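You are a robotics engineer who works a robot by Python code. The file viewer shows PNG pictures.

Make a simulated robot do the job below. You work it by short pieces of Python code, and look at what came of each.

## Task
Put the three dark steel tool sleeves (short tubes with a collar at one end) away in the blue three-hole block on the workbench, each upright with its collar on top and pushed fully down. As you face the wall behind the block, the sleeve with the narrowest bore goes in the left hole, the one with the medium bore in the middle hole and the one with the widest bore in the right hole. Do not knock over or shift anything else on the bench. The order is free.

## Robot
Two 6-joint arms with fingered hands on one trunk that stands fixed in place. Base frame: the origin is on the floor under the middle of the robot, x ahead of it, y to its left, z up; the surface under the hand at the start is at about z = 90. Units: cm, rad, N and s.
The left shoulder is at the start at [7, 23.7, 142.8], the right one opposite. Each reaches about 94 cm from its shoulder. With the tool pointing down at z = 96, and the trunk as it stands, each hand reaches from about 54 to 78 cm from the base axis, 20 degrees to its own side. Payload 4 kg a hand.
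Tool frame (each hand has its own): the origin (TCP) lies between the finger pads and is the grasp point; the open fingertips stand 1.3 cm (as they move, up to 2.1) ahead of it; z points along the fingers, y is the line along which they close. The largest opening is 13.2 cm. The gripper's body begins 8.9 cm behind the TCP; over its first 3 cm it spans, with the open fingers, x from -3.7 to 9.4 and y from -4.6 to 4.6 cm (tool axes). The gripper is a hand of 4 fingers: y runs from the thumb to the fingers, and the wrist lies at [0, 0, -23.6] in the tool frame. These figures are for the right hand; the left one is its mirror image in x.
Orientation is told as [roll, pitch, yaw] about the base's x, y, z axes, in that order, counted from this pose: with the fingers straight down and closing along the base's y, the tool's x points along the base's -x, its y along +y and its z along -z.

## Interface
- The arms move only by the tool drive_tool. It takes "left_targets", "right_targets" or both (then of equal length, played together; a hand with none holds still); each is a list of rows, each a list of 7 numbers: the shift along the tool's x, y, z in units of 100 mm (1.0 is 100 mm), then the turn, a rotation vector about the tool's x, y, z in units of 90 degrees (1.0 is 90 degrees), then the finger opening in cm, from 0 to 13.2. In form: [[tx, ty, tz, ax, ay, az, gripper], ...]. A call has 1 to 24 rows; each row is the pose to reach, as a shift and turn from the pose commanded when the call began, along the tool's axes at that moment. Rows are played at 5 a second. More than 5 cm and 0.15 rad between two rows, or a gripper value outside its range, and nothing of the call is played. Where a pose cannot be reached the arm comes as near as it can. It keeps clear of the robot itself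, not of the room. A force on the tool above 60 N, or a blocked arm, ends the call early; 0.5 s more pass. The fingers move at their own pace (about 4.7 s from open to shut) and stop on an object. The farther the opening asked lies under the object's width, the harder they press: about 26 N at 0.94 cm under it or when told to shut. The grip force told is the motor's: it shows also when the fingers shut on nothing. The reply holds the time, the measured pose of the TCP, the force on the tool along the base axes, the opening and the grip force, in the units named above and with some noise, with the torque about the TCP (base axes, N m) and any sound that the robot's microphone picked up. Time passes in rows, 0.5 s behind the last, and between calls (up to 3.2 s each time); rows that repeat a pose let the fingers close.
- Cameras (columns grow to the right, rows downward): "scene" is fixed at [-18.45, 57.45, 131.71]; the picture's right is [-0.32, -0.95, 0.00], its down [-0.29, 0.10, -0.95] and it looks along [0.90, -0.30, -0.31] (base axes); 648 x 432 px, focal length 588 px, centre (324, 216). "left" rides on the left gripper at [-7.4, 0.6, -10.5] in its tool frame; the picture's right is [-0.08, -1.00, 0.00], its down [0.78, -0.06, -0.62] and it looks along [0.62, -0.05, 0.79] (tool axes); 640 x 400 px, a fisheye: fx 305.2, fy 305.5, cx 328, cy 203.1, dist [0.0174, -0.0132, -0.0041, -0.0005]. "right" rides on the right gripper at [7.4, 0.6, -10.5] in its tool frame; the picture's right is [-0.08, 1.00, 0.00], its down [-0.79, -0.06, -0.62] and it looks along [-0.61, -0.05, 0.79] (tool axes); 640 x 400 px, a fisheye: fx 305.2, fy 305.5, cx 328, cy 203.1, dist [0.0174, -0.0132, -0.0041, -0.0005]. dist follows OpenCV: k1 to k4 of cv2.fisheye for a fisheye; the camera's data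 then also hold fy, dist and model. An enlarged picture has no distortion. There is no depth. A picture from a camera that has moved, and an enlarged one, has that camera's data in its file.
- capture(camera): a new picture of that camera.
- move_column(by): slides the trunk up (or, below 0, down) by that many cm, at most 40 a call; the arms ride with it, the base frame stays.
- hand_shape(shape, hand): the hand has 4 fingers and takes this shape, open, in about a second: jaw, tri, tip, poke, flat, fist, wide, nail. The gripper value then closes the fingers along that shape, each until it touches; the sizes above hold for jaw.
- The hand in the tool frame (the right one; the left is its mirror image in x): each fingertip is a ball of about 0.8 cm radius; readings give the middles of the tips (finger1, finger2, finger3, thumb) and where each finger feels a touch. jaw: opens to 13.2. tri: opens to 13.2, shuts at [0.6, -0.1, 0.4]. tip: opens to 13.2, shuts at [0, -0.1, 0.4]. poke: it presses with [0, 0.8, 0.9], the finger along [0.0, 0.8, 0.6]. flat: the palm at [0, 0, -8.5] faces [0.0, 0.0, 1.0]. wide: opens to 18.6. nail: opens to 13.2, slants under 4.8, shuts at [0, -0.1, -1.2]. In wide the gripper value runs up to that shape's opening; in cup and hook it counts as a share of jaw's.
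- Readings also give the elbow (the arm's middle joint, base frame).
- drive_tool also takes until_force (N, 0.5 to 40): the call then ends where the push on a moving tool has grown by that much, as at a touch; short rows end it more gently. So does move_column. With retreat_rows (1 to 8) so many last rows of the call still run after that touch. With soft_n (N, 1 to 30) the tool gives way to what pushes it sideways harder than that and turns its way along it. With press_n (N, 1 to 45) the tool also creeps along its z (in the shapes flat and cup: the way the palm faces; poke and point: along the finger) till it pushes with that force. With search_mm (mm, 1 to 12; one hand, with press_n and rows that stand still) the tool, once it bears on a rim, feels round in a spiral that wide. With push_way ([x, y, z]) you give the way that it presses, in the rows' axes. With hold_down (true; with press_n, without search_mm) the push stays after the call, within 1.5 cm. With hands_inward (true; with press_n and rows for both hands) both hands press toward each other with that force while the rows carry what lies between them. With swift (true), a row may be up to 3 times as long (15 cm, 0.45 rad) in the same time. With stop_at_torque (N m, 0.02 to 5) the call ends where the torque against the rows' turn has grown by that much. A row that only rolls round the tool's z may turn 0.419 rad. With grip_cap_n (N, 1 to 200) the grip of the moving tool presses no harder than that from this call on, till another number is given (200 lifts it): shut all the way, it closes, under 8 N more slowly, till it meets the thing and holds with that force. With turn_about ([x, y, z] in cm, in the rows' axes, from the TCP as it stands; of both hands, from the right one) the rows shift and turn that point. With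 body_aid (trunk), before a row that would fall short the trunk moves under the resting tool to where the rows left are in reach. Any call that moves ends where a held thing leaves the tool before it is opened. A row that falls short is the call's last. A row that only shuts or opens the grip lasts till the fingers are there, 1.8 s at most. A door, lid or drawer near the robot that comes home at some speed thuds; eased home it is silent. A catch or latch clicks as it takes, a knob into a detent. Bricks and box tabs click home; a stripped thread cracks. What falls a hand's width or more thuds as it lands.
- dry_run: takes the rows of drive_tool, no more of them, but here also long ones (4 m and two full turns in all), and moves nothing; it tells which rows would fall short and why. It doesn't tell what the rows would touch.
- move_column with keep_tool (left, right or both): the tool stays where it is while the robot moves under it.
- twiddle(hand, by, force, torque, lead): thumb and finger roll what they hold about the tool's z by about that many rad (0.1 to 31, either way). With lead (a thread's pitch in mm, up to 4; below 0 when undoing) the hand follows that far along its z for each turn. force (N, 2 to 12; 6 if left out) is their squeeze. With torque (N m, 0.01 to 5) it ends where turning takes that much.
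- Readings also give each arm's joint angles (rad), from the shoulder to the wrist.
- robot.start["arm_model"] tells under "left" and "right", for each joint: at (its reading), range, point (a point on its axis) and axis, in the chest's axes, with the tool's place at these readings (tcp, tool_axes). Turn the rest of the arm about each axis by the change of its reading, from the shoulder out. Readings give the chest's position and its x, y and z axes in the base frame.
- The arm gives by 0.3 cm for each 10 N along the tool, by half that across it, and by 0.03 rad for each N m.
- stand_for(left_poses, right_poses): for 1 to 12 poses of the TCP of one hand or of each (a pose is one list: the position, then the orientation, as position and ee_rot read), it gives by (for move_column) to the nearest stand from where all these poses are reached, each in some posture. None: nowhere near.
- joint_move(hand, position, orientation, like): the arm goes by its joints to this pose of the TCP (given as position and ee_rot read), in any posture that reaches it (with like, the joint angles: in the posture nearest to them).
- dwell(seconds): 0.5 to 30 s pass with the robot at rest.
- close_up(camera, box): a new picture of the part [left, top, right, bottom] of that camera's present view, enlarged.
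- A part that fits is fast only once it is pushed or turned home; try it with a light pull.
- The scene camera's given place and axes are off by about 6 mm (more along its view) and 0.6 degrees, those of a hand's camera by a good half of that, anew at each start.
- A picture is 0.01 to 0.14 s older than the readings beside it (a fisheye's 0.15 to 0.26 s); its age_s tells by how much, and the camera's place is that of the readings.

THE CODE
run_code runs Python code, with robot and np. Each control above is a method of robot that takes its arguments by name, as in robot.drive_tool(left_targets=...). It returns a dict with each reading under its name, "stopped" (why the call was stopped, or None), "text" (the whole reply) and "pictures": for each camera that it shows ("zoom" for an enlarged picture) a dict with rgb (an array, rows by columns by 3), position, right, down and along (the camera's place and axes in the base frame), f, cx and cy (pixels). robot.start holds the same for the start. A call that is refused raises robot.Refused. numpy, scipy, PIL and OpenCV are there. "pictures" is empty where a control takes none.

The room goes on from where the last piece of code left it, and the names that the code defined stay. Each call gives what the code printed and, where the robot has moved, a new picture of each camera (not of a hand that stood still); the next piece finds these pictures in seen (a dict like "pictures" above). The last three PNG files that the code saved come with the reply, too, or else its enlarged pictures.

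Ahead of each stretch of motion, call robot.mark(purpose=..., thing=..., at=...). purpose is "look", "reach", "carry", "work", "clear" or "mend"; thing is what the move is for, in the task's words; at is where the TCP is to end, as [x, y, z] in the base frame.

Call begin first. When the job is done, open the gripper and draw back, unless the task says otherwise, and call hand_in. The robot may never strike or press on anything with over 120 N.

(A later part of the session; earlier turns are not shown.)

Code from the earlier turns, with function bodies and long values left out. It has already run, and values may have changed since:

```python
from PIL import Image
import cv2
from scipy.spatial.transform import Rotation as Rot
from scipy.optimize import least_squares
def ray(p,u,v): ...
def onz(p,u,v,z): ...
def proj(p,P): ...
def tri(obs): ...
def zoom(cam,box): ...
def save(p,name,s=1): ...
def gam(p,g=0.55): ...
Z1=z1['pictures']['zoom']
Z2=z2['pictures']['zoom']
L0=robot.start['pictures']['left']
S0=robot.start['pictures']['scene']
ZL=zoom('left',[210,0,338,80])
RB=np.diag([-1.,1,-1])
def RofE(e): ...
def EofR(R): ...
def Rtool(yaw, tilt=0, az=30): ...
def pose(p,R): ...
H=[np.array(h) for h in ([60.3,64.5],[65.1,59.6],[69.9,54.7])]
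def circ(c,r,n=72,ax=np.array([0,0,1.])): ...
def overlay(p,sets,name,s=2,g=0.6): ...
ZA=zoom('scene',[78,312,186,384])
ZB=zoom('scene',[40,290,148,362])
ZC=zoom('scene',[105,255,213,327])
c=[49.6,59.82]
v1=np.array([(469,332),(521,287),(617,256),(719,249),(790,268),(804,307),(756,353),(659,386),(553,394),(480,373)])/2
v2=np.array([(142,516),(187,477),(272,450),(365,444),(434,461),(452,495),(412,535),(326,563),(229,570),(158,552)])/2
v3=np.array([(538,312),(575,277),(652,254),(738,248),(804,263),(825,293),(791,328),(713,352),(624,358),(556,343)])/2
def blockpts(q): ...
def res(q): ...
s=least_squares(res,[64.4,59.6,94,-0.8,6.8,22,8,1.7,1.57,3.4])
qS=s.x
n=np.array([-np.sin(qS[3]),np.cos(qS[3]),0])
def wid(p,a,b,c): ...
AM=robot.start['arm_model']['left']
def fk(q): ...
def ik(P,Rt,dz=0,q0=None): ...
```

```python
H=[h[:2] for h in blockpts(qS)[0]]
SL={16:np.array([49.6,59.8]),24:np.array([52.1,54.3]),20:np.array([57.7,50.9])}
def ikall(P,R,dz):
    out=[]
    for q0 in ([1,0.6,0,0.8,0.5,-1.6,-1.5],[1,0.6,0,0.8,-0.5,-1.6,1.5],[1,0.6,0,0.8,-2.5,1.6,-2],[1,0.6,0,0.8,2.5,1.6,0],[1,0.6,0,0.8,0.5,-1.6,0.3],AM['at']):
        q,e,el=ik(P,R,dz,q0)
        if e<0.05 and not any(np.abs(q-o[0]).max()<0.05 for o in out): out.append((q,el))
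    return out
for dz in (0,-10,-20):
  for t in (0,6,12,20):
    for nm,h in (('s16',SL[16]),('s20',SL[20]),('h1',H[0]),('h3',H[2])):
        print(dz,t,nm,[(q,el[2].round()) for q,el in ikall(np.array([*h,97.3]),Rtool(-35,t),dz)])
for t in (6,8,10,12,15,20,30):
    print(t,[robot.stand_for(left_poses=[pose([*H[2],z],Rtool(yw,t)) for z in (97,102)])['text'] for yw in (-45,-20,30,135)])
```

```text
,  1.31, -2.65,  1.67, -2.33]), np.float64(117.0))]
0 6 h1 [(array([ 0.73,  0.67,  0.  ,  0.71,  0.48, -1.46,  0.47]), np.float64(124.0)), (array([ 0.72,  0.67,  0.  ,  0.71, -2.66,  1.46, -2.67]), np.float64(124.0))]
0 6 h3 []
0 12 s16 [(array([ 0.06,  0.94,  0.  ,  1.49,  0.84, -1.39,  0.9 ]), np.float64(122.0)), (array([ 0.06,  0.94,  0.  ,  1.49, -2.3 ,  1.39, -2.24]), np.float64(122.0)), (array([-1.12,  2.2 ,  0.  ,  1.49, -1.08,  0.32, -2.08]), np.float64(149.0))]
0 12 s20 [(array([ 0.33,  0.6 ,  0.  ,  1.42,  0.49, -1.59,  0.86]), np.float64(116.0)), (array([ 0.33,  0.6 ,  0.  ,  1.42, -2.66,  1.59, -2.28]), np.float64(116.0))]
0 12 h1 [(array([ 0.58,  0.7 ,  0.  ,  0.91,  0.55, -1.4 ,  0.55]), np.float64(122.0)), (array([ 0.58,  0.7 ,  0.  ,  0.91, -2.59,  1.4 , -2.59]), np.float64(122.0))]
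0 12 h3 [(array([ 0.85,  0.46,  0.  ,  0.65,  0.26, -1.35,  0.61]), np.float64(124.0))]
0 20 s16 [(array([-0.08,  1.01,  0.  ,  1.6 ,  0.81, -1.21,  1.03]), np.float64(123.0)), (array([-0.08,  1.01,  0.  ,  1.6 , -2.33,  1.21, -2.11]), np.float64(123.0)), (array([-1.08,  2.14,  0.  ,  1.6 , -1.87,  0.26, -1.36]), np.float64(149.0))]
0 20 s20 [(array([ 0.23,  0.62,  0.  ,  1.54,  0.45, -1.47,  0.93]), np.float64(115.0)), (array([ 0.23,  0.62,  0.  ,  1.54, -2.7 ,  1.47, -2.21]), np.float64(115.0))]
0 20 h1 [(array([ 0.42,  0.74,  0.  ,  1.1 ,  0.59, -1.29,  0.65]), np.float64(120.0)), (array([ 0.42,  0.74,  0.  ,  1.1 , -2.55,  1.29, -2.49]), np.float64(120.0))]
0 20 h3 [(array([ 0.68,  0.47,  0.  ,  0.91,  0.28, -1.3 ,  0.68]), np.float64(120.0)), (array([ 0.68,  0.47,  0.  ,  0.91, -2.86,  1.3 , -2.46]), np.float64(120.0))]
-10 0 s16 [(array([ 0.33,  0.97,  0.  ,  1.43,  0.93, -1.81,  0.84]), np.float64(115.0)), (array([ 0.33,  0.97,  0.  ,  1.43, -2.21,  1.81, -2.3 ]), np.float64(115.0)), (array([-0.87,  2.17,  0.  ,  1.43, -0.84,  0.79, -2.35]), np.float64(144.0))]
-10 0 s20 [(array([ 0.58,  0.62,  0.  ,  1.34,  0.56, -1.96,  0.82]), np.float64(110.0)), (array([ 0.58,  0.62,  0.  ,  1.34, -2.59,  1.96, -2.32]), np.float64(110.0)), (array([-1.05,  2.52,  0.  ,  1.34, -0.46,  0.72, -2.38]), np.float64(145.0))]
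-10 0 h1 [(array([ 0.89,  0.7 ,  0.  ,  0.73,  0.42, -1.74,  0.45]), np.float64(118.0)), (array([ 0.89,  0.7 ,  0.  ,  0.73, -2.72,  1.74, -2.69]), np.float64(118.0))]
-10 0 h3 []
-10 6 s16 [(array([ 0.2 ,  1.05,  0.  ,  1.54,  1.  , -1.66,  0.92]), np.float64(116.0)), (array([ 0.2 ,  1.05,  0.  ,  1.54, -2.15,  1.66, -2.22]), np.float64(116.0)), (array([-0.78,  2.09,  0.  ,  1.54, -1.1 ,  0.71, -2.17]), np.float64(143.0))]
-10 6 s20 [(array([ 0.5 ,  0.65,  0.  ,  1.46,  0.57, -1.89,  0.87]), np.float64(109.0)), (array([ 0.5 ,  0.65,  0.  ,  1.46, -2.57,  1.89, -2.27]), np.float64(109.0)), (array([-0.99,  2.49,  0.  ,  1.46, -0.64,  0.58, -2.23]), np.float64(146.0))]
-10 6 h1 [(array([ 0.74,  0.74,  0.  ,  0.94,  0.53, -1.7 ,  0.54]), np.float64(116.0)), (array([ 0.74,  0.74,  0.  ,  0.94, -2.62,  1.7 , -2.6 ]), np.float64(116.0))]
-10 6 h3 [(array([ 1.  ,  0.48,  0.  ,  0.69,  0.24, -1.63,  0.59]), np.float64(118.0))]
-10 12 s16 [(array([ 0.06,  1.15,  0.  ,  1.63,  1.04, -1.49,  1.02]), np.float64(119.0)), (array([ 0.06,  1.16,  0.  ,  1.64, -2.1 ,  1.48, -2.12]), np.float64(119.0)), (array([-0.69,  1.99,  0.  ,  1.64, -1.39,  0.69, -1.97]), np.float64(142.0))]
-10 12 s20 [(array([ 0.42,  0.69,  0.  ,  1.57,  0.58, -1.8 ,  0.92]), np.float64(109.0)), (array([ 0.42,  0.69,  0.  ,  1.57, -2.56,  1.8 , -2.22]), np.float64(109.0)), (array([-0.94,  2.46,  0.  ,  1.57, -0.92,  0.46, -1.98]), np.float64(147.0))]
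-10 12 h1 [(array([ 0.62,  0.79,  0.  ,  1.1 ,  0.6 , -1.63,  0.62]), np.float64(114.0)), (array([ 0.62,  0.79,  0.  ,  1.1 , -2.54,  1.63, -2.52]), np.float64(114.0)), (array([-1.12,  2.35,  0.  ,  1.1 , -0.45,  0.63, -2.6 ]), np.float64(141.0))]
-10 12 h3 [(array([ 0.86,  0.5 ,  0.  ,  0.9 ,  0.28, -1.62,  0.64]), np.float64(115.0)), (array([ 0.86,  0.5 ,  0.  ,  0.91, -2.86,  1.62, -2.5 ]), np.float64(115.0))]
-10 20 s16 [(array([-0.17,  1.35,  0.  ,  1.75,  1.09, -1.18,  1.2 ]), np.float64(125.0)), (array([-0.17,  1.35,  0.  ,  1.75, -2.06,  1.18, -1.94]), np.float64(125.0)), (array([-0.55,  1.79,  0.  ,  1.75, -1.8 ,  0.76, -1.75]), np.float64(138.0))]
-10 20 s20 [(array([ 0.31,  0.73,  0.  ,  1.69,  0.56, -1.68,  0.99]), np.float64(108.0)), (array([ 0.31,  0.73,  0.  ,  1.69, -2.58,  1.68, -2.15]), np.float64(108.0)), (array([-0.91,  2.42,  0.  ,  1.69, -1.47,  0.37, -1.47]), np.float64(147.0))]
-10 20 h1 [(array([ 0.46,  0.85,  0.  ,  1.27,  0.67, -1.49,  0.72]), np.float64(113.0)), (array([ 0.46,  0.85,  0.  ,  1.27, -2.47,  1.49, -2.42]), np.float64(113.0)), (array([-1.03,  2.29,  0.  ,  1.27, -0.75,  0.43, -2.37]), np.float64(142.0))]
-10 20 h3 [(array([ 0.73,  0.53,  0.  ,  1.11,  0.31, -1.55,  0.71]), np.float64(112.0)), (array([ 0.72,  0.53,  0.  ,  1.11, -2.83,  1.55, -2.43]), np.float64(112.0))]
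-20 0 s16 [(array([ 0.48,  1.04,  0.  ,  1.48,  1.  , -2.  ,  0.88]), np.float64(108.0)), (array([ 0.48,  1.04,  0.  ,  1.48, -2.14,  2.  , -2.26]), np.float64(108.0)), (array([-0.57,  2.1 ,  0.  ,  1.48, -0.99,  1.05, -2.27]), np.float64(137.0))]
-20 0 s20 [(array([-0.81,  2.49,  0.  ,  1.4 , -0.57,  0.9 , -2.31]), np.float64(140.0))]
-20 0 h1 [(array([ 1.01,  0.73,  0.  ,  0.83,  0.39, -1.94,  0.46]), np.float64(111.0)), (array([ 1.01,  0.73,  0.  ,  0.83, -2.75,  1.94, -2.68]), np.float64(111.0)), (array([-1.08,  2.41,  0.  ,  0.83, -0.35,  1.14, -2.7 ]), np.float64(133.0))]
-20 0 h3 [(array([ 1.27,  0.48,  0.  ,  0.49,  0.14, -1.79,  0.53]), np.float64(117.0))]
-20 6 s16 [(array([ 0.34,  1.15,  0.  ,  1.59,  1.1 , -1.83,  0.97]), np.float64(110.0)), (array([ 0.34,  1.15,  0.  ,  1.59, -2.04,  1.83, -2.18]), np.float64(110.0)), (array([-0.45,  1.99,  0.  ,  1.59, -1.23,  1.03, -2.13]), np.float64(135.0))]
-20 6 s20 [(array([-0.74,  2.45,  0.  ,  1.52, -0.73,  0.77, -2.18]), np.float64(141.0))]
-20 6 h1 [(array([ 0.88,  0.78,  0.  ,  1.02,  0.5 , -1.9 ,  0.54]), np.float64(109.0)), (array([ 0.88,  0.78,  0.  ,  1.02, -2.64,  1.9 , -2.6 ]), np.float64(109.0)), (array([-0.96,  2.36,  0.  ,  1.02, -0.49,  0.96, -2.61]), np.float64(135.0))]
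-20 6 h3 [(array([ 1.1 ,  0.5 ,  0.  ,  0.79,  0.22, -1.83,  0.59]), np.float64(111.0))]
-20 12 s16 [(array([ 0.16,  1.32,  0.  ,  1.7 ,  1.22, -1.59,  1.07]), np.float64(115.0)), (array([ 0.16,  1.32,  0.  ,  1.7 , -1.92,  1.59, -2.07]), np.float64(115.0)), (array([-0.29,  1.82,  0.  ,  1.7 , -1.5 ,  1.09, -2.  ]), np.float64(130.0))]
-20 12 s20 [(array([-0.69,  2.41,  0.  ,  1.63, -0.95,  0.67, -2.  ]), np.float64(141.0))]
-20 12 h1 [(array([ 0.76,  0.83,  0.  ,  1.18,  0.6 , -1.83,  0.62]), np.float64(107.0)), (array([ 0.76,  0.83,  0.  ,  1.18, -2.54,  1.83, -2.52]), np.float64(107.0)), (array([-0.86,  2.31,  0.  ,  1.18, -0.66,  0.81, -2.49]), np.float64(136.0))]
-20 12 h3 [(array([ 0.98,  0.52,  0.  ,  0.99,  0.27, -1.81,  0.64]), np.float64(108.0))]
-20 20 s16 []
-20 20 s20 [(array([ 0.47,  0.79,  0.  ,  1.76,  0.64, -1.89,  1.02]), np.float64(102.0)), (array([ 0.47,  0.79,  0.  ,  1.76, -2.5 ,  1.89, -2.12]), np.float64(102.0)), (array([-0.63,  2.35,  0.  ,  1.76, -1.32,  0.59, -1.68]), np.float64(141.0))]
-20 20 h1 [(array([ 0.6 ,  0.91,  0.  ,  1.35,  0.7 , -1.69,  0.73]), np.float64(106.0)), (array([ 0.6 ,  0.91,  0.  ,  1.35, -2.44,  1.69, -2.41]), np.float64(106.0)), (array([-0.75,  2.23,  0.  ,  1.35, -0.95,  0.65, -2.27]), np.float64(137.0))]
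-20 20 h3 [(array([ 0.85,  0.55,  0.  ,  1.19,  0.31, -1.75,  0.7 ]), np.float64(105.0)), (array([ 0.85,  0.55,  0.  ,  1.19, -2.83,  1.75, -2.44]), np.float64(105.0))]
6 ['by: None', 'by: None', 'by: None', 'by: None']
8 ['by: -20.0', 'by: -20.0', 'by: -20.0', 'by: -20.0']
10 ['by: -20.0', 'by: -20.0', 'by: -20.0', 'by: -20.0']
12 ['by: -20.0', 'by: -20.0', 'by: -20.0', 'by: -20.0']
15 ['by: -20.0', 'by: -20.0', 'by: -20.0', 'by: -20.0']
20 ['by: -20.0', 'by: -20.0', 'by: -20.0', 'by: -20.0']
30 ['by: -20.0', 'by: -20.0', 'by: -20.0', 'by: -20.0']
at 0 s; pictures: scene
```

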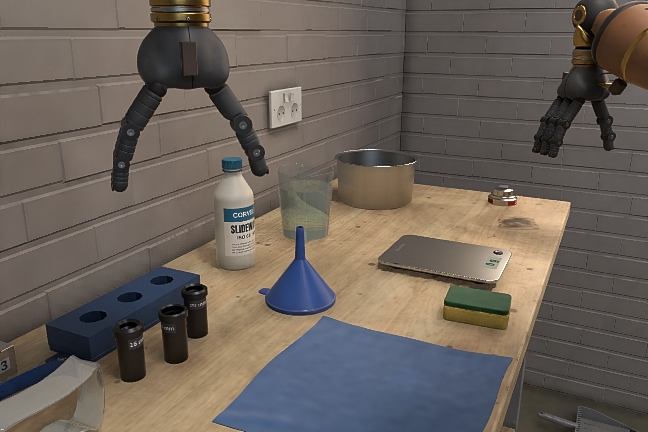

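```python
QB=[0.7,0.7,0,1.0,-2.55,1.7,-2.4]
rg=np.array(AM['range']);idx=[0,1,3,4,5,6]
def margin(P,R,dz):
    q,e,el=ik(np.array(P),R,dz,QB)
    m=np.minimum(q-rg[:,0],rg[:,1]-q)[idx]; m[2]=(q[3]-0.45)/2
    return m.min()-e,q
for dz in (0,-8,-12):
  for nm,s_,h in ((16,SL[16],H[0]),(20,SL[20],H[1]),(24,SL[24],H[2])):
    for t in ((0,3,6) if nm==16 else (3,5,8) if nm==20 else (6,8,10,12)):
        best=None
        for az in (-30,-10,10,30,50,70):
            R=Rtool(-25,t,az)
            ms=[margin(P,R,dz) for P in ([*s_,96.9],[*s_,102.5],[*h,97.3],[*h,102.5])]
            m=min(x[0] for x in ms)
            if best is None or m>best[0]: best=(round(m,3),az,ms[1][1],ms[2][1])
            if t==0: break
        print(dz,nm,t,*best)
```

```text
0 16 0 -0.054 -30 [ 0.29  0.91  0.    1.37 -2.27  1.73 -2.17] [ 0.97  0.63  0.    0.34 -2.8   1.42 -2.6 ]
0 16 3 0.063 30 [ 0.23  0.94  0.    1.42 -2.24  1.67 -2.13] [ 0.82  0.65  0.    0.58 -2.71  1.46 -2.54]
0 16 6 0.132 30 [ 0.17  0.98  0.    1.48 -2.22  1.6  -2.09] [ 0.72  0.67  0.    0.71 -2.66  1.46 -2.49]
0 20 3 -0.038 30 [ 0.49  0.61  0.    1.34 -2.61  1.83 -2.15] [ 0.99  0.54  0.    0.37 -2.85  1.38 -2.51]
0 20 5 0.041 30 [ 0.47  0.62  0.    1.38 -2.6   1.8  -2.13] [ 0.89  0.55  0.    0.53 -2.81  1.42 -2.47]
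0 20 8 0.102 10 [ 0.42  0.66  0.    1.43 -2.53  1.73 -2.1 ] [ 0.81  0.58  0.    0.65 -2.72  1.42 -2.46]
0 24 6 -0.654 10 [ 0.25  0.84  0.    1.53 -2.32  1.69 -2.04] [ 1.01  0.46  0.    0.38 -2.86  1.33 -2.45]
0 24 8 -0.027 10 [ 0.21  0.87  0.    1.56 -2.3   1.64 -2.02] [ 1.    0.46  0.    0.4  -2.86  1.31 -2.44]
0 24 10 0.042 10 [ 0.18  0.89  0.    1.59 -2.28  1.59 -2.  ] [ 0.91  0.47  0.    0.53 -2.82  1.33 -2.42]
0 24 12 0.074 10 [ 0.14  0.92  0.    1.62 -2.26  1.53 -1.97] [ 0.85  0.48  0.    0.63 -2.79  1.34 -2.4 ]
-8 16 0 0.121 -30 [ 0.36  1.    0.    1.45 -2.18  1.87 -2.11] [ 0.88  0.69  0.    0.69 -2.72  1.69 -2.52]
-8 16 3 0.181 30 [ 0.3   1.04  0.    1.51 -2.14  1.79 -2.07] [ 0.8   0.71  0.    0.81 -2.67  1.68 -2.48]
-8 16 6 0.231 30 [ 0.23  1.1   0.    1.56 -2.1   1.71 -2.02] [ 0.73  0.73  0.    0.91 -2.62  1.66 -2.44]
-8 20 3 0.025 -10 [ 0.58  0.67  0.    1.42 -2.51  1.98 -2.11] [ 0.94  0.59  0.    0.67 -2.77  1.65 -2.46]
-8 20 5 0.061 -10 [ 0.55  0.69  0.    1.45 -2.47  1.95 -2.08] [ 0.89  0.61  0.    0.73 -2.72  1.64 -2.45]
-8 20 8 0.12 -10 [ 0.51  0.73  0.    1.49 -2.4   1.89 -2.05] [ 0.83  0.63  0.    0.81 -2.65  1.62 -2.42]
-8 24 6 0.03 -10 [ 0.33  0.95  0.    1.59 -2.17  1.81 -1.98] [ 1.02  0.5   0.    0.58 -2.83  1.56 -2.42]
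-8 24 8 0.077 -10 [ 0.29  0.98  0.    1.62 -2.13  1.75 -1.96] [ 0.97  0.51  0.    0.66 -2.79  1.57 -2.4 ]
-8 24 10 0.122 -10 [ 0.25  1.02  0.    1.64 -2.08  1.68 -1.94] [ 0.93  0.52  0.    0.72 -2.74  1.56 -2.39]
-8 24 12 0.164 -10 [ 0.21  1.07  0.    1.66 -2.04  1.61 -1.92] [ 0.89  0.54  0.    0.78 -2.7   1.55 -2.38]
-12 16 0 0.063 -30 [ 0.42  1.03  0.    1.48 -2.15  1.94 -2.09] [ 0.91  0.71  0.    0.77 -2.72  1.78 -2.51]
-12 16 3 0.138 10 [ 0.35  1.09  0.    1.53 -2.07  1.85 -2.05] [ 0.83  0.74  0.    0.86 -2.64  1.76 -2.47]
-12 16 6 0.168 10 [ 0.27  1.16  0.    1.57 -2.    1.74 -2.01] [ 0.77  0.76  0.    0.95 -2.57  1.73 -2.43]
-12 20 3 -1.366 -10 [ 0.61  0.72  0.    1.46 -2.44  2.01 -2.08] [ 0.96  0.61  0.    0.75 -2.77  1.74 -2.45]
-12 20 5 -0.49 -10 [ 0.6   0.72  0.    1.48 -2.43  2.01 -2.06] [ 0.92  0.63  0.    0.8  -2.72  1.73 -2.43]
-12 20 8 0.038 -10 [ 0.58  0.75  0.    1.52 -2.38  1.97 -2.04] [ 0.86  0.65  0.    0.88 -2.64  1.71 -2.4 ]
-12 24 6 0.033 -30 [ 0.41  0.97  0.    1.58 -2.11  1.9  -1.98] [ 1.08  0.51  0.    0.59 -2.82  1.66 -2.42]
-12 24 8 0.084 -30 [ 0.38  1.01  0.    1.6  -2.05  1.84 -1.96] [ 1.04  0.53  0.    0.64 -2.77  1.66 -2.41]
-12 24 10 0.119 -30 [ 0.34  1.05  0.    1.61 -1.99  1.78 -1.95] [ 1.01  0.54  0.    0.69 -2.72  1.65 -2.41]
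-12 24 12 0.159 -10 [ 0.26  1.11  0.    1.68 -1.99  1.68 -1.9 ] [ 0.91  0.55  0.    0.85 -2.7   1.64 -2.36]
at 0 s; pictures: none, as the robot has not moved
```

```python
R16=Rtool(-25,0)
P=np.array([*SL[16],113.0])
qg,e,el=ik(P,R16,0,QB);print(qg,e,el)
q0=np.array(AM['at']);ch=np.array([0.12,0.04,142.83])
for s_ in np.linspace(0,1,11):
    p,R,pts=fk(q0+(qg-q0)*s_);p=p+ch
    print(round(s_,1),p,np.degrees(EofR(R)),'elbow',pts[3]+ch,'wall gap',round((139-p[0]-p[1])/1.414,1))
```

```text
[ 0.4   1.02  0.    1.47 -2.16  1.91 -2.1 ] 3.1406597098517136e-14 [ 17.24  54.22 126.75]
0.0 [ 44.33  51.47 117.48] [ 0.01 -0.02 -0.01] elbow [ 12.09  58.49 150.51] wall gap 30.6
0.1 [ 45.    53.7  117.82] [ 1.13 -1.7  -2.68] elbow [ 11.13  59.06 148.06] wall gap 28.5
0.2 [ 45.53  55.74 117.95] [ 2.22 -2.88 -5.17] elbow [ 10.5   59.41 145.5 ] wall gap 26.7
0.3 [ 45.96  57.52 117.84] [ 3.16 -3.59 -7.51] elbow [ 10.2   59.54 142.87] wall gap 25.1
0.4 [ 46.33  59.   117.51] [ 3.85 -3.86 -9.75] elbow [ 10.25  59.44 140.23] wall gap 23.8
0.5 [ 46.69  60.15 116.99] [  4.22  -3.76 -11.96] elbow [ 10.65  59.11 137.62] wall gap 22.7
0.6 [ 47.08  60.91 116.31] [  4.2   -3.35 -14.2 ] elbow [ 11.38  58.56 135.09] wall gap 21.9
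0.7 [ 47.55  61.28 115.5 ] [  3.77  -2.69 -16.55] elbow [ 12.43  57.79 132.7 ] wall gap 21.3
0.8 [ 48.11  61.21 114.64] [  2.92  -1.86 -19.09] elbow [ 13.77  56.8  130.48] wall gap 21.0
0.9 [ 48.79  60.72 113.78] [  1.66  -0.94 -21.89] elbow [ 15.39  55.61 128.49] wall gap 20.9
1.0 [ 49.6  59.8 113. ] [ -0.   0. -25.] elbow [ 17.24  54.22 126.75] wall gap 20.9
at 0 s; pictures: none, as the robot has not moved
```

```python
def show(r):
    print('stopped:',r['stopped'],'t',r['time_s'])
    for k in ('position','ee_rot','wrist_force','moment','gripper_width','gripper_force','fingertips','joint angles'): print('  ',k,r.get('left_'+k))
    for k in r:
        if k not in robot.start and k not in('taken',): print('  ',k,r[k])
    print('   chest',r['chest position'])
robot.mark(purpose='reach',thing='sleeve with the narrowest bore (16 mm)',at=[49.6,59.8,97.0])
r=robot.joint_move(hand='left',position=[49.6,59.8,113.0],orientation=[0,0,float(np.radians(-25))],like=[float(x) for x in qg])
show(r)
if r['stopped'] is None:
    La=robot.capture(camera='left')['pictures']['left']
    def zat(cam,p,P,half=45):
        u,v=proj(p,np.array(P,float))[0];h,w=p['rgb'].shape[:2]
        hw=half*(1.5 if cam=='scene' else 1)
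        u=np.clip(u,hw,w-hw);v=np.clip(v,half,h-half)
        return zoom(cam,[int(u-hw),int(v-half),int(u+hw),int(v+half)])
    La16=zat('left',La,[*SL[16],97]);La24=zat('left',La,[*SL[24],97]);Lah1=zat('left',La,[*H[0],94]);La20=zat('left',La,[*SL[20],97])
    ra=r
    r=robot.move_column(by=-8);show(r);print(r['right_position'])
    save(La,'a.png',1.5)
```

```text
stopped: None t 2.8
   position [49.77, 59.86, 112.99]
   ee_rot [-0.003, -0.003, -0.44]
   wrist_force [-0.2, 0.2, 0.4]
   moment [-0.01, 0.0, 0.0]
   gripper_width 13.21
   gripper_force 0.0
   fingertips [[-2.36, 7.41, 0.46], [-0.06, 7.33, 0.46], [2.37, 7.36, 0.43], [0.01, -7.61, 0.38]]
   joint angles [0.403, 1.019, 0.0, 1.466, -2.155, 1.916, -2.105]
   chest [0.03, 0.14, 142.71]
stopped: None t 4.4
   position [49.62, 59.82, 105.07]
   ee_rot [0.003, -0.001, -0.436]
   wrist_force [0.2, -0.4, 0.2]
   moment [-0.03, 0.0, 0.01]
   gripper_width 13.21
   gripper_force 0.1
   fingertips [[-2.36, 7.41, 0.46], [-0.06, 7.33, 0.46], [2.37, 7.36, 0.43], [0.01, -7.61, 0.38]]
   joint angles [0.403, 1.018, 0.0, 1.466, -2.157, 1.916, -2.101]
   chest [0.02, 0.0, 134.83]
[69.79, -23.68, 103.28]
at 4 s; pictures: scene, right, left, a.png
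```

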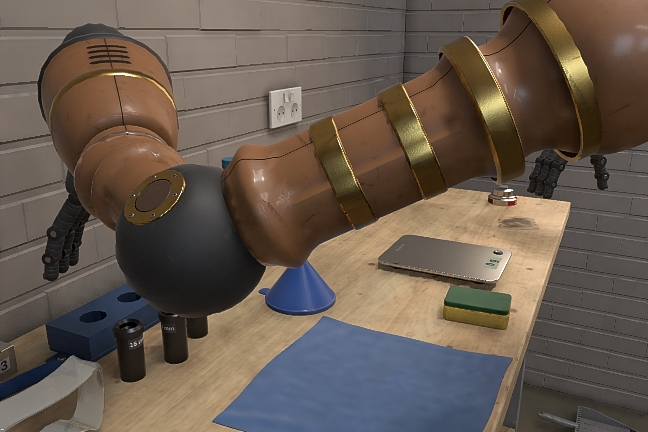

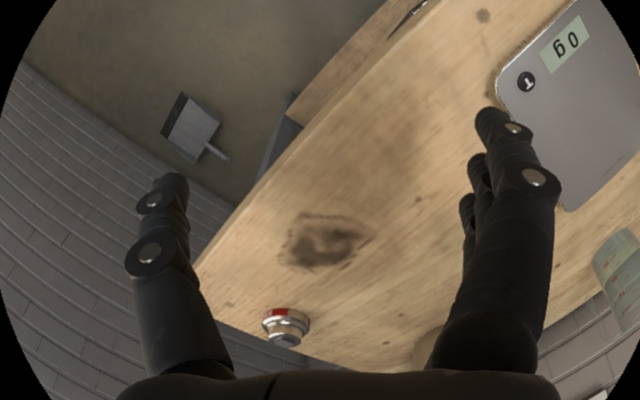

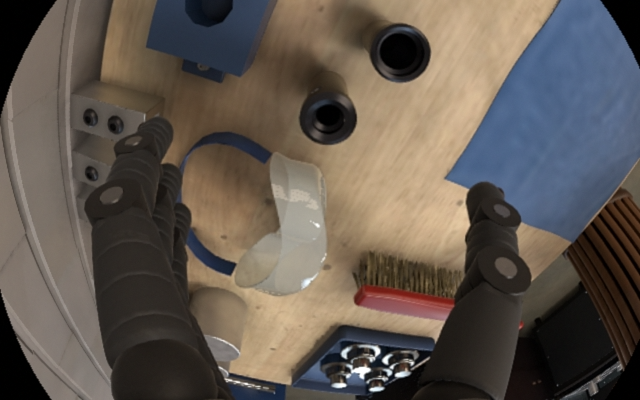

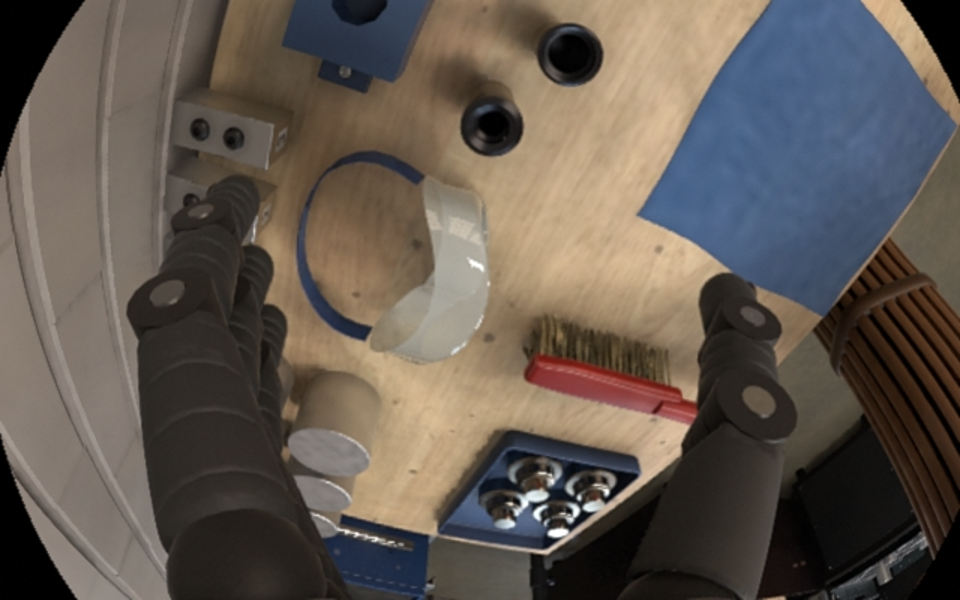

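```python
rb=r
Lb=seen['left']
Lb16=zat('left',Lb,[*SL[16],97]);Lb24=zat('left',Lb,[*SL[24],97]);Lbh1=zat('left',Lb,[*H[0],94],60)
for p in (Lb,Lb16,Lb24,Lbh1,La,La16,La24): print(p['position'],np.array(p['along'])*100,p['f'],p['cx'],p['cy'])
def sm(c,zt=97.2): return [circ([*c,zt-7.2],1.55),circ([*c,zt-0.2],1.83)]
def mosaic(items,name,s=1,g=0.6):
    ims=[]
    for p,sets in items:
        overlay(p,sets,'/tmp/o.jpg',s,g);ims.append(np.array(Image.open('/tmp/o.jpg')))
    h=max(i.shape[0] for i in ims)
    Image.fromarray(np.hstack([np.pad(i,((0,h-i.shape[0]),(0,0),(0,0))) for i in ims])).save(name)
mosaic([(La16,sm(SL[16])),(Lb16,sm(SL[16]))],'a.png')
mosaic([(La24,sm(SL[24])),(Lb24,sm(SL[24]))],'b.png')
hs,V,cs=blockpts(qS)
mosaic([(Lah1,V+[cs]),(Lbh1,V+[cs])],'c.png')
```

```text
[ 56.62  57.2  115.54] [-57.68  21.51 -78.8 ] 305.2 328.0 203.1
[ 56.62  57.2  115.54] [-57.68  21.51 -78.8 ] 1973.1 319.8 907.0
[ 56.62  57.2  115.54] [-57.68  21.51 -78.8 ] 1511.1 -98.7 1175.9
[ 56.62  57.2  115.54] [-57.68  21.51 -78.8 ] 1021.7 819.2 927.4
[ 56.77  57.15 123.34] [-57.63  21.68 -78.79] 305.2 328.0 203.1
[ 56.77  57.15 123.34] [-57.63  21.68 -78.79] 1836.5 319.8 1081.3
[ 56.77  57.15 123.34] [-57.63  21.68 -78.79] 1507.9 14.6 1223.9
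at 4 s; pictures: a.png, b.png, c.png
```

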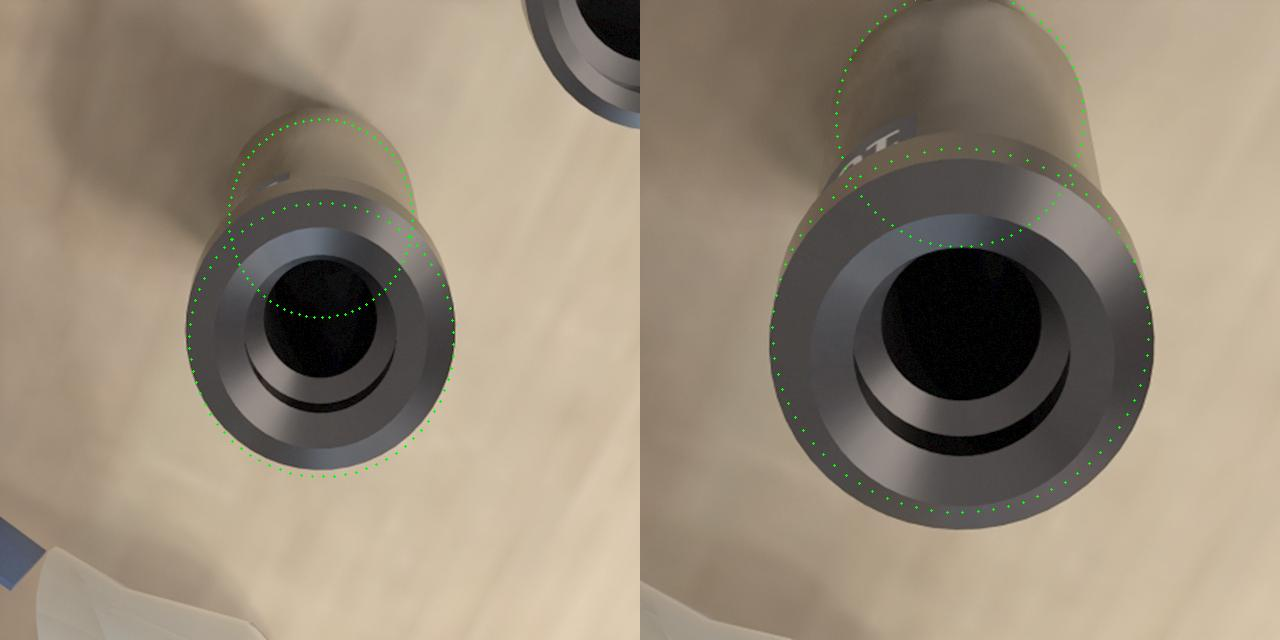

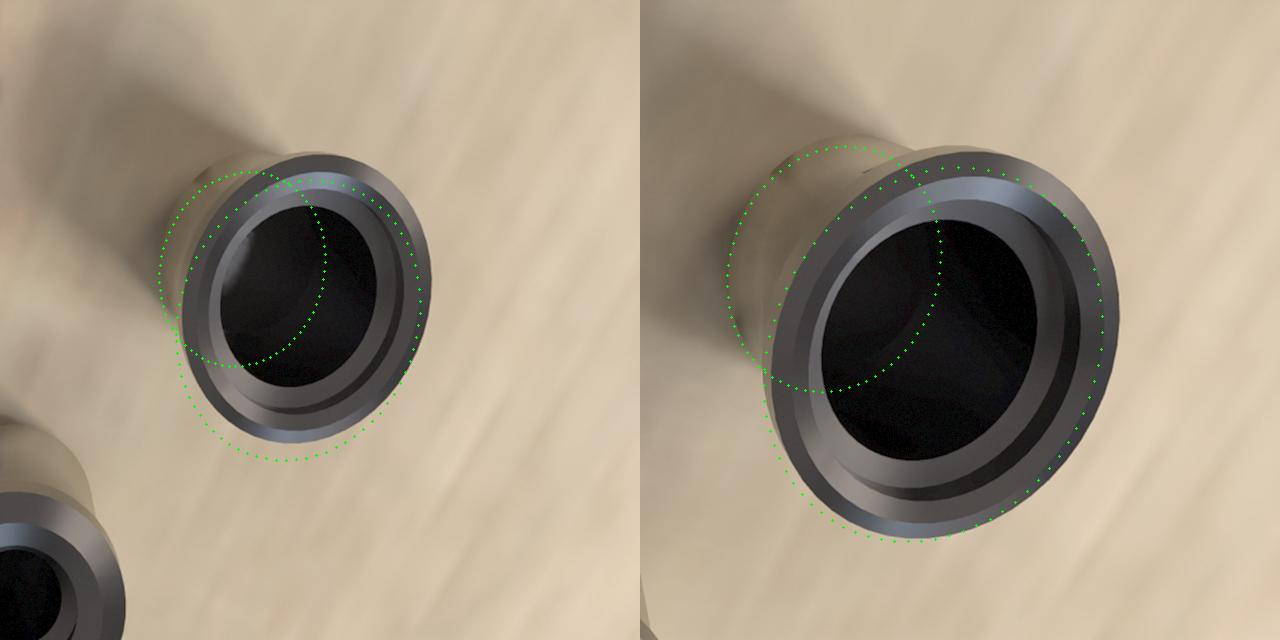

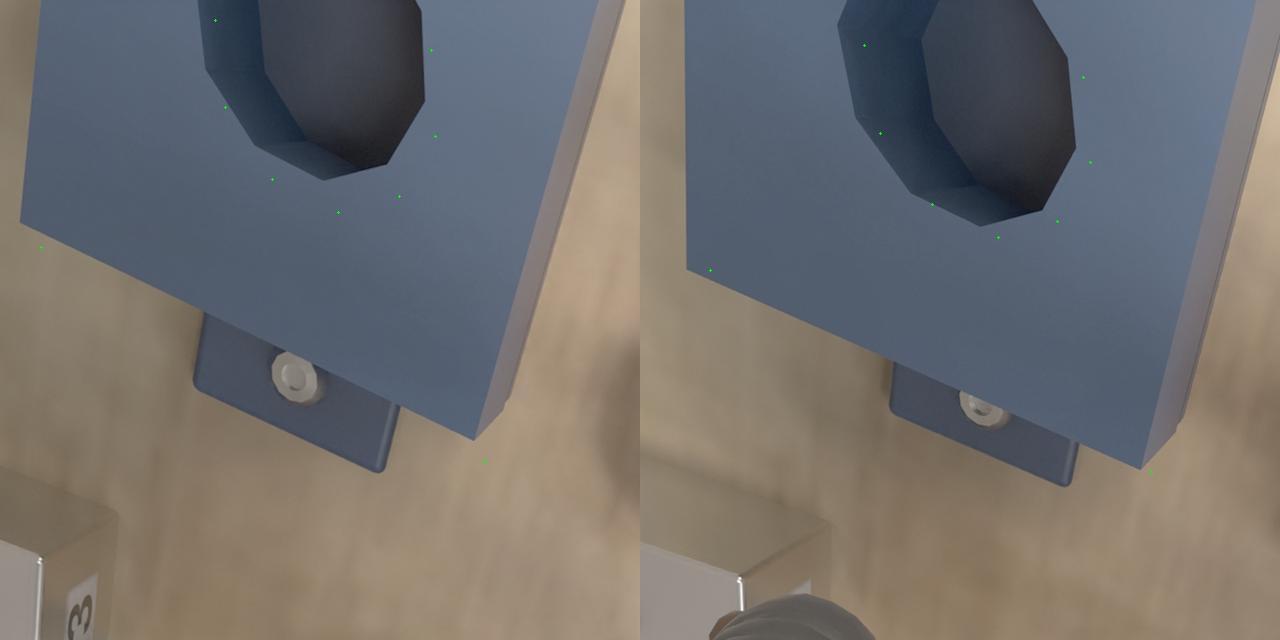

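```python
def Tof(r): return np.array(r['left_position']),RofE(r['left_ee_rot'])
pb,Rb=Tof(rb)
for r_,p in ((robot.start,L0),(ra,La),(rb,Lb)):
    t,R=Tof(r_);print(R.T@(p['position']-t),100*R.T@p['right'],100*R.T@p['down'],100*R.T@p['along'])
tips=np.array(rb['left_fingertips'])
def ball(p,C,r=0.8):
    d=C-np.array(p['position']);return circ(C,r,36,d)
W=[pb+Rb@t for t in tips]
Ft=[zat('left',Lb,w,28) for w in W]
mosaic([(Ft[0],[ball(Lb,w) for w in W]),(Ft[3],[ball(Lb,w) for w in W])],'a.png',1,0.5)
mosaic([(Ft[1],[ball(Lb,w) for w in W]),(Ft[2],[ball(Lb,w) for w in W])],'b.png',1,0.5)
```

```text
[ -7.48   0.61 -10.45] [ -7.78 -99.7    0.04] [ 78.42  -6.15 -61.75] [61.57 -4.77 78.66]
[ -7.52   0.5  -10.33] [ -7.82 -99.69   0.18] [ 78.37  -6.25 -61.8 ] [61.61 -4.7  78.62]
[ -7.46   0.61 -10.46] [ -7.74 -99.71  -0.41] [ 78.51  -5.85 -61.66] [61.45 -5.1  78.72]
at 4 s; pictures: a.png, b.png
```

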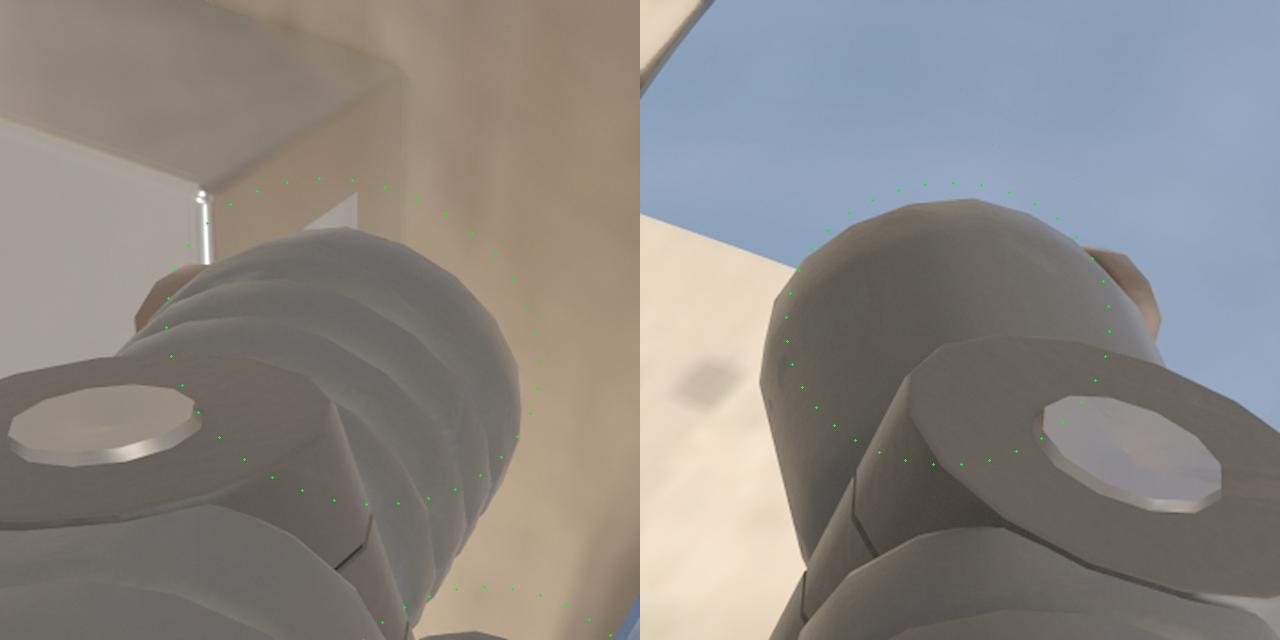

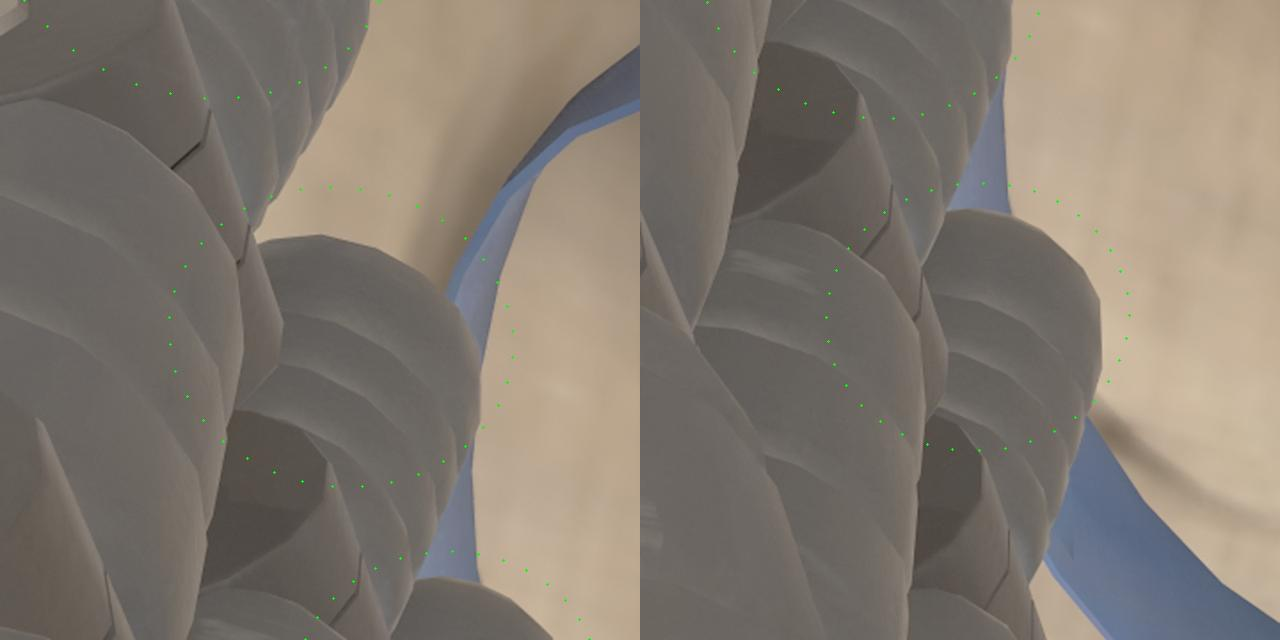

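```python
CT=np.array([-7.45,0.6,-10.47])
cr=np.array([-0.0778,-0.997,0]);cd=np.array([0.7845,-0.0613,-0.617]);ca=np.cross(cr,cd)
CR=Rot.from_matrix(np.stack([cr,cd,ca],1)).as_matrix()
def camR(p): return Rot.from_matrix(np.stack([p['right'],p['down'],p['along']],1)).as_matrix()
def meanpose(r,p,cmd=None):
    t1,R1=Tof(r);R2=camR(p)@CR.T;t2=p['position']-R2@CT
    ts=[t1,t2];Rs=[R1,R2]
    if cmd is not None: ts.append(np.array(cmd[0],float));Rs.append(cmd[1])
    return np.mean(ts,0),Rot.from_matrix(np.array(Rs)).mean().as_matrix()
views={'0':meanpose(robot.start,L0),'a':meanpose(ra,La,([49.6,59.8,113],R16)),'b':meanpose(rb,Lb,([49.6,59.8,105],R16))}
obs=[] # (view, picture, feature, points)
def O(v,p,f,pts,s=1,du=0): obs.append((v,{k:p[k] for k in p if k!='rgb'},f,(np.array(pts,float).reshape(-1,2)-[du,0])/s))
O('a',La16,('ce',16),[(321,469),(186,330),(455,328),(321,190)]);O('a',La16,('ri',16),[(321,228),(321,449),(214,338),(427,338)]);O('a',La16,('ba',16),[(321,107)])
O('b',Lb16,('ce',16),[(961,529),(769,343),(1154,345),(961,159)],1,640);O('b',Lb16,('ri',16),[(961,214),(961,506),(1114,360)],1,640)
O('a',La24,('ce',24),[(293,443),(431,280),(182,315),(322,154)]);O('b',Lb24,('ce',24),[(920,538),(1119,312),(771,375),(972,152)],1,640)
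O('b',Lb24,('ba',24),[(850,135)],1,640)
O('0',ZL,('ce',16),[(280,162),(167,305),(333,496),(446,355)],1.5);O('0',ZL,('ba',16),[(507,325)],1.5);O('0',ZL,('ce',24),[(579,112),(868,130),(733,306)],1.5)
O('s',ZA,('ba',16),[(625,848),(530,820),(800,785),(720,832)],2);O('s',ZA,('ce',16),[(411,200),(792,162),(570,255)],2);O('s',ZA,('cb',16),[(570,328),(450,305),(780,252)],2);O('s',ZA,('ri',16),[(630,79),(575,212),(743,125),(452,162)],2)
O('s',ZC,('ce',24),[(637,690),(989,655),(790,745)],2);O('s',ZC,('ce',20),[(909,435),(1231,397),(1050,474)],2);O('s',ZC,('cb',20),[(1050,541)],2);O('s',ZC,('cb',24),[(790,813)],2)
O('s',ZA,('ba',24),[(1150,625),(1060,605),(1250,607)],2);O('s',Z2,('ba',20),[(440,239),(475,231),(410,234)])
for i in range(10):
    O('s',ZB,('v',0,i),v1[i]);O('s',ZC,('v',1,i),v2[i]);O('s',ZC,('v',2,i),v3[i])
O('s',ZB,('c',0),(65,412),2);O('s',ZB,('c',1),(585,571),2);O('s',ZC,('c',2),(1138,237),2);O('s',ZC,('c',3),(677,135),2)
O('s',ZB,('cl',0),(102,665),2);O('s',ZB,('cl',1),(617,834),2)
O('a',Lah1,('c',0),(20,222));O('a',Lah1,('c',1),(474,440));O('b',Lbh1,('c',0),(687,269),1,640);O('b',Lbh1,('c',1),(1141,469),1,640)
O('a',Lah1,('cl',1),(504,410));O('b',Lbh1,('cl',1),(1176,432),1,640)
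def addV(v,p,h,pts,du=0,s=1,off=(0,0),kind='v',pp=None,VV=None):
    pr=proj(pp or p,(VV if VV is not None else V[h]))
    for uv in pts:
        uv=(np.array(uv,float)-[du,0])/s;i=int(np.argmin(np.linalg.norm(pr+off-uv,axis=1)));O(v,p,(kind,h,i),uv)
addV('a',Lah1,0,[(206,69),(255,146),(324,180),(387,164),(425,101),(421,12)],off=(-15,-33))
addV('b',Lbh1,0,[(837,25),(856,118),(911,193),(980,226),(1042,210),(1076,147),(1068,58)],640,off=(-18,-13))
PR={'sc':(np.zeros(6),[.6,.6,.6,.008,.008,.008]),'hc':(np.zeros(6),[.2,.2,.2,.004,.004,.004]),'zb':([90.],[1]),
    'sl':([7.2,1.55,1.85,0.22,1.0,1.43],[1]*6),16:(SL[16],[3,3]),20:(SL[20],[3,3]),24:(SL[24],[3,3]),'bl':(qS,[3]*10),'hd':([3.2],[1])}
def cam(X,v,p):
    q=dict(p)
    if v=='s': R=Rot.from_rotvec(X['sc'][3:]).as_matrix()@camR(S0);t=S0['position']+X['sc'][:3]
    else:
        tt,Rt=tool(X,v);R=Rt@Rot.from_rotvec(X['hc'][3:]).as_matrix()@CR;t=tt+Rt@(CT+X['hc'][:3])
    q.update(position=t,right=R[:,0],down=R[:,1],along=R[:,2]);return q
def tool(X,v):
    if v=='T': return np.zeros(3),np.eye(3)
    d=X.get('v'+v,np.zeros(6));return views[v][0]+d[:3],Rot.from_rotvec(d[3:]).as_matrix()@views[v][1]
def dcirc(p,C,r,pts,ax=np.array([0,0,1.])):
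    e=proj(p,circ(C,r,180,ax));out=[]
    for uv in pts:
        i=np.argmin(((e-uv)**2).sum(1));t=e[(i+1)%180]-e[i-1];t/=np.linalg.norm(t);d=uv-e[i];out.append(t[0]*d[1]-t[1]*d[0])
    return np.array(out)
def solve(verbose=True):
    pr=dict(PR)
    for v in views: pr['v'+v]=(np.zeros(6),[.05]*3+[.0015]*3)
    keys=list(pr);x0=np.concatenate([np.array(pr[k][0],float) for k in keys]);sg=np.concatenate([np.array(pr[k][1],float) for k in keys])
    def un(x):
        X={};i=0
        for k in keys: n=len(pr[k][1]);X[k]=x[i:i+n];i+=n
        return X
    def f(x,det=False):
        X=un(x);out=[(x-x0)/sg];hs,V,cs=blockpts(X['bl']);zb=X['zb'][0];Hh,rb_,rc,ch_,cl,rr=X['sl'];cc={}
        for v,p,ft,pts in obs:
            key=(v,p['f'],p['cx'],p['cy'])
            if key not in cc: cc[key]=cam(X,v,p)
            q=cc[key];k=ft[0]
            if k in('ce','ri','ba','cb'):
                z,r={'ce':(Hh-ch_,rc),'ri':(Hh,rr),'ba':(0,rb_),'cb':(Hh-cl,rc)}[k];e=dcirc(q,[*X[ft[1]],zb+z],r,pts)
            else:
                P={'v':lambda:V[ft[1]][ft[2]],'vb':lambda:V[ft[1]][ft[2]]-[0,0,X['hd'][0]],'c':lambda:cs[ft[1]],'cl':lambda:cs[ft[1]]-[0,0,X['bl'][9]]}[k]();e=(proj(q,P)-pts).ravel()
            if det and np.abs(e).max()>2.5: print('  big',v,ft,e)
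            out.append(e/1.2)
        # fingertips: seen 0.17 cm down and 0.1 cm left of their given places
        sh=X['hc'][:3]+np.cross(X['hc'][3:],np.array([0,0,.4])-CT)
        out.append([(sh@CR[:,1]+0.15)/0.12,(sh@CR[:,0]-0.08)/0.1])
        return np.concatenate(out)
    s=least_squares(f,x0,x_scale=sg,loss='soft_l1',f_scale=2);X=un(s.x);sd=un(np.sqrt(np.diag(np.linalg.inv(s.jac.T@s.jac))))
    if verbose:
        f(s.x,True)
        with np.printoptions(precision=3):
            for k in keys: print(k,X[k],'+-',sd[k])
        print('holes',blockpts(X['bl'])[0])
    return X
X=solve()
```

```text
sc [-0.451  0.457  0.02  -0.007 -0.008 -0.005] +- [0.432 0.277 0.219 0.002 0.002 0.004]
hc [-0.116 -0.061  0.072  0.001  0.001 -0.002] +- [0.119 0.087 0.154 0.002 0.002 0.003]
zb [90.479] +- [0.231]
sl [7.207 1.548 1.832 0.283 1.075 1.434] +- [0.049 0.021 0.01  0.018 0.022 0.009]
16 [49.733 59.655] +- [0.126 0.097]
20 [58.16 50.71] +- [0.127 0.097]
24 [52.336 54.118] +- [0.12  0.091]
bl [64.863 59.39  94.458 -0.786  6.927 22.769  7.938  1.824  1.413  3.168] +- [0.127 0.111 0.217 0.004 0.04  0.126 0.046 0.011 0.004 0.028]
hd [3.2] +- [1.]
v0 [ 0.016 -0.003 -0.006 -0.    -0.    -0.   ] +- [0.044 0.044 0.046 0.001 0.001 0.001]
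va [-0.066  0.01  -0.008  0.001  0.001  0.005] +- [0.042 0.036 0.04  0.001 0.001 0.002]
vb [ 0.046 -0.009  0.013 -0.001 -0.    -0.003] +- [0.042 0.037 0.043 0.001 0.001 0.002]
holes [array([59.97, 64.29, 94.46]), array([64.86, 59.39, 94.46]), array([69.76, 54.49, 94.46])]
at 4 s; pictures: none, as the robot has not moved
```

```python
CMD=[np.array([49.6,59.8,105.]),R16.copy(),13.2]
def rows_of(poses):
    p0,R0=CMD[0],CMD[1]
    return [[float(x) for x in [*(R0.T@(np.array(p)-p0)/10),*(Rot.from_matrix(R0.T@R).as_rotvec()/(np.pi/2)),g]] for p,R,g in poses]
def ease(n): s=np.arange(1,n+1)/n;return 0.5-0.5*np.cos(np.pi*s)
def slerp(Ra,Rb,s): return Ra@Rot.from_rotvec(s*Rot.from_matrix(Ra.T@Rb).as_rotvec()).as_matrix()
def line(p,R=None,g=None,n=8):
    R=CMD[1] if R is None else R;g=CMD[2] if g is None else g
    return [(CMD[0]+(np.array(p)-CMD[0])*s,slerp(CMD[1],R,s),g) for s in ease(n)]
def play(poses,**kw):
    r=robot.drive_tool(left_targets=rows_of(poses),**kw)
    if r['stopped'] is None and 'press_n' not in kw and 'soft_n' not in kw: CMD[:]=[np.array(poses[-1][0],float),poses[-1][1],poses[-1][2]]
    else: CMD[:]=[*Tof(r),poses[-1][2]]
    show(r);return r
ps=line([*X[16],97.25],R16,5.2,12)
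print(robot.dry_run(left_targets=rows_of(ps))['text'])
robot.mark(purpose='reach',thing='sleeve with the narrowest bore (16 mm)',at=[float(X[16][0]),float(X[16][1]),97.25])
rc_=play(ps)
Lc=robot.capture(camera='left')['pictures']['left']
Lc16=zat('left',Lc,[*X[16],96],85);Lc24=zat('left',Lc,[*X[24],96],70);Lch1=zat('left',Lc,[*H[0],94],70)
save(gam(Lc16),'a.png');save(gam(Lc24),'b.png');save(gam(Lch1),'c.png')
```

```text
every row is in reach
left fingertips at the last pose, as now bent (base frame): [[54.9, 65.4, 96.8], [52.9, 66.4, 96.8], [50.8, 67.3, 96.8], [46.5, 52.8, 96.9]]
stopped: None t 7.2
   position [49.83, 59.69, 97.19]
   ee_rot [0.001, 0.001, -0.436]
   wrist_force [-0.2, -0.6, 0.8]
   moment [0.01, -0.01, 0.0]
   gripper_width 5.19
   gripper_force 0.0
   fingertips [[-2.2, 3.42, 0.56], [0.07, 3.42, 0.48], [2.32, 3.44, 0.58], [0.1, -3.54, 0.4]]
   joint angles [0.319, 0.934, 0.0, 1.398, -2.244, 1.784, -2.15]
   left joints allow a turn about the tool's z of [0.873, -5.061]
   chest [0.07, 0.01, 134.82]
at 7 s; pictures: scene, left, a.png, b.png, c.png
```

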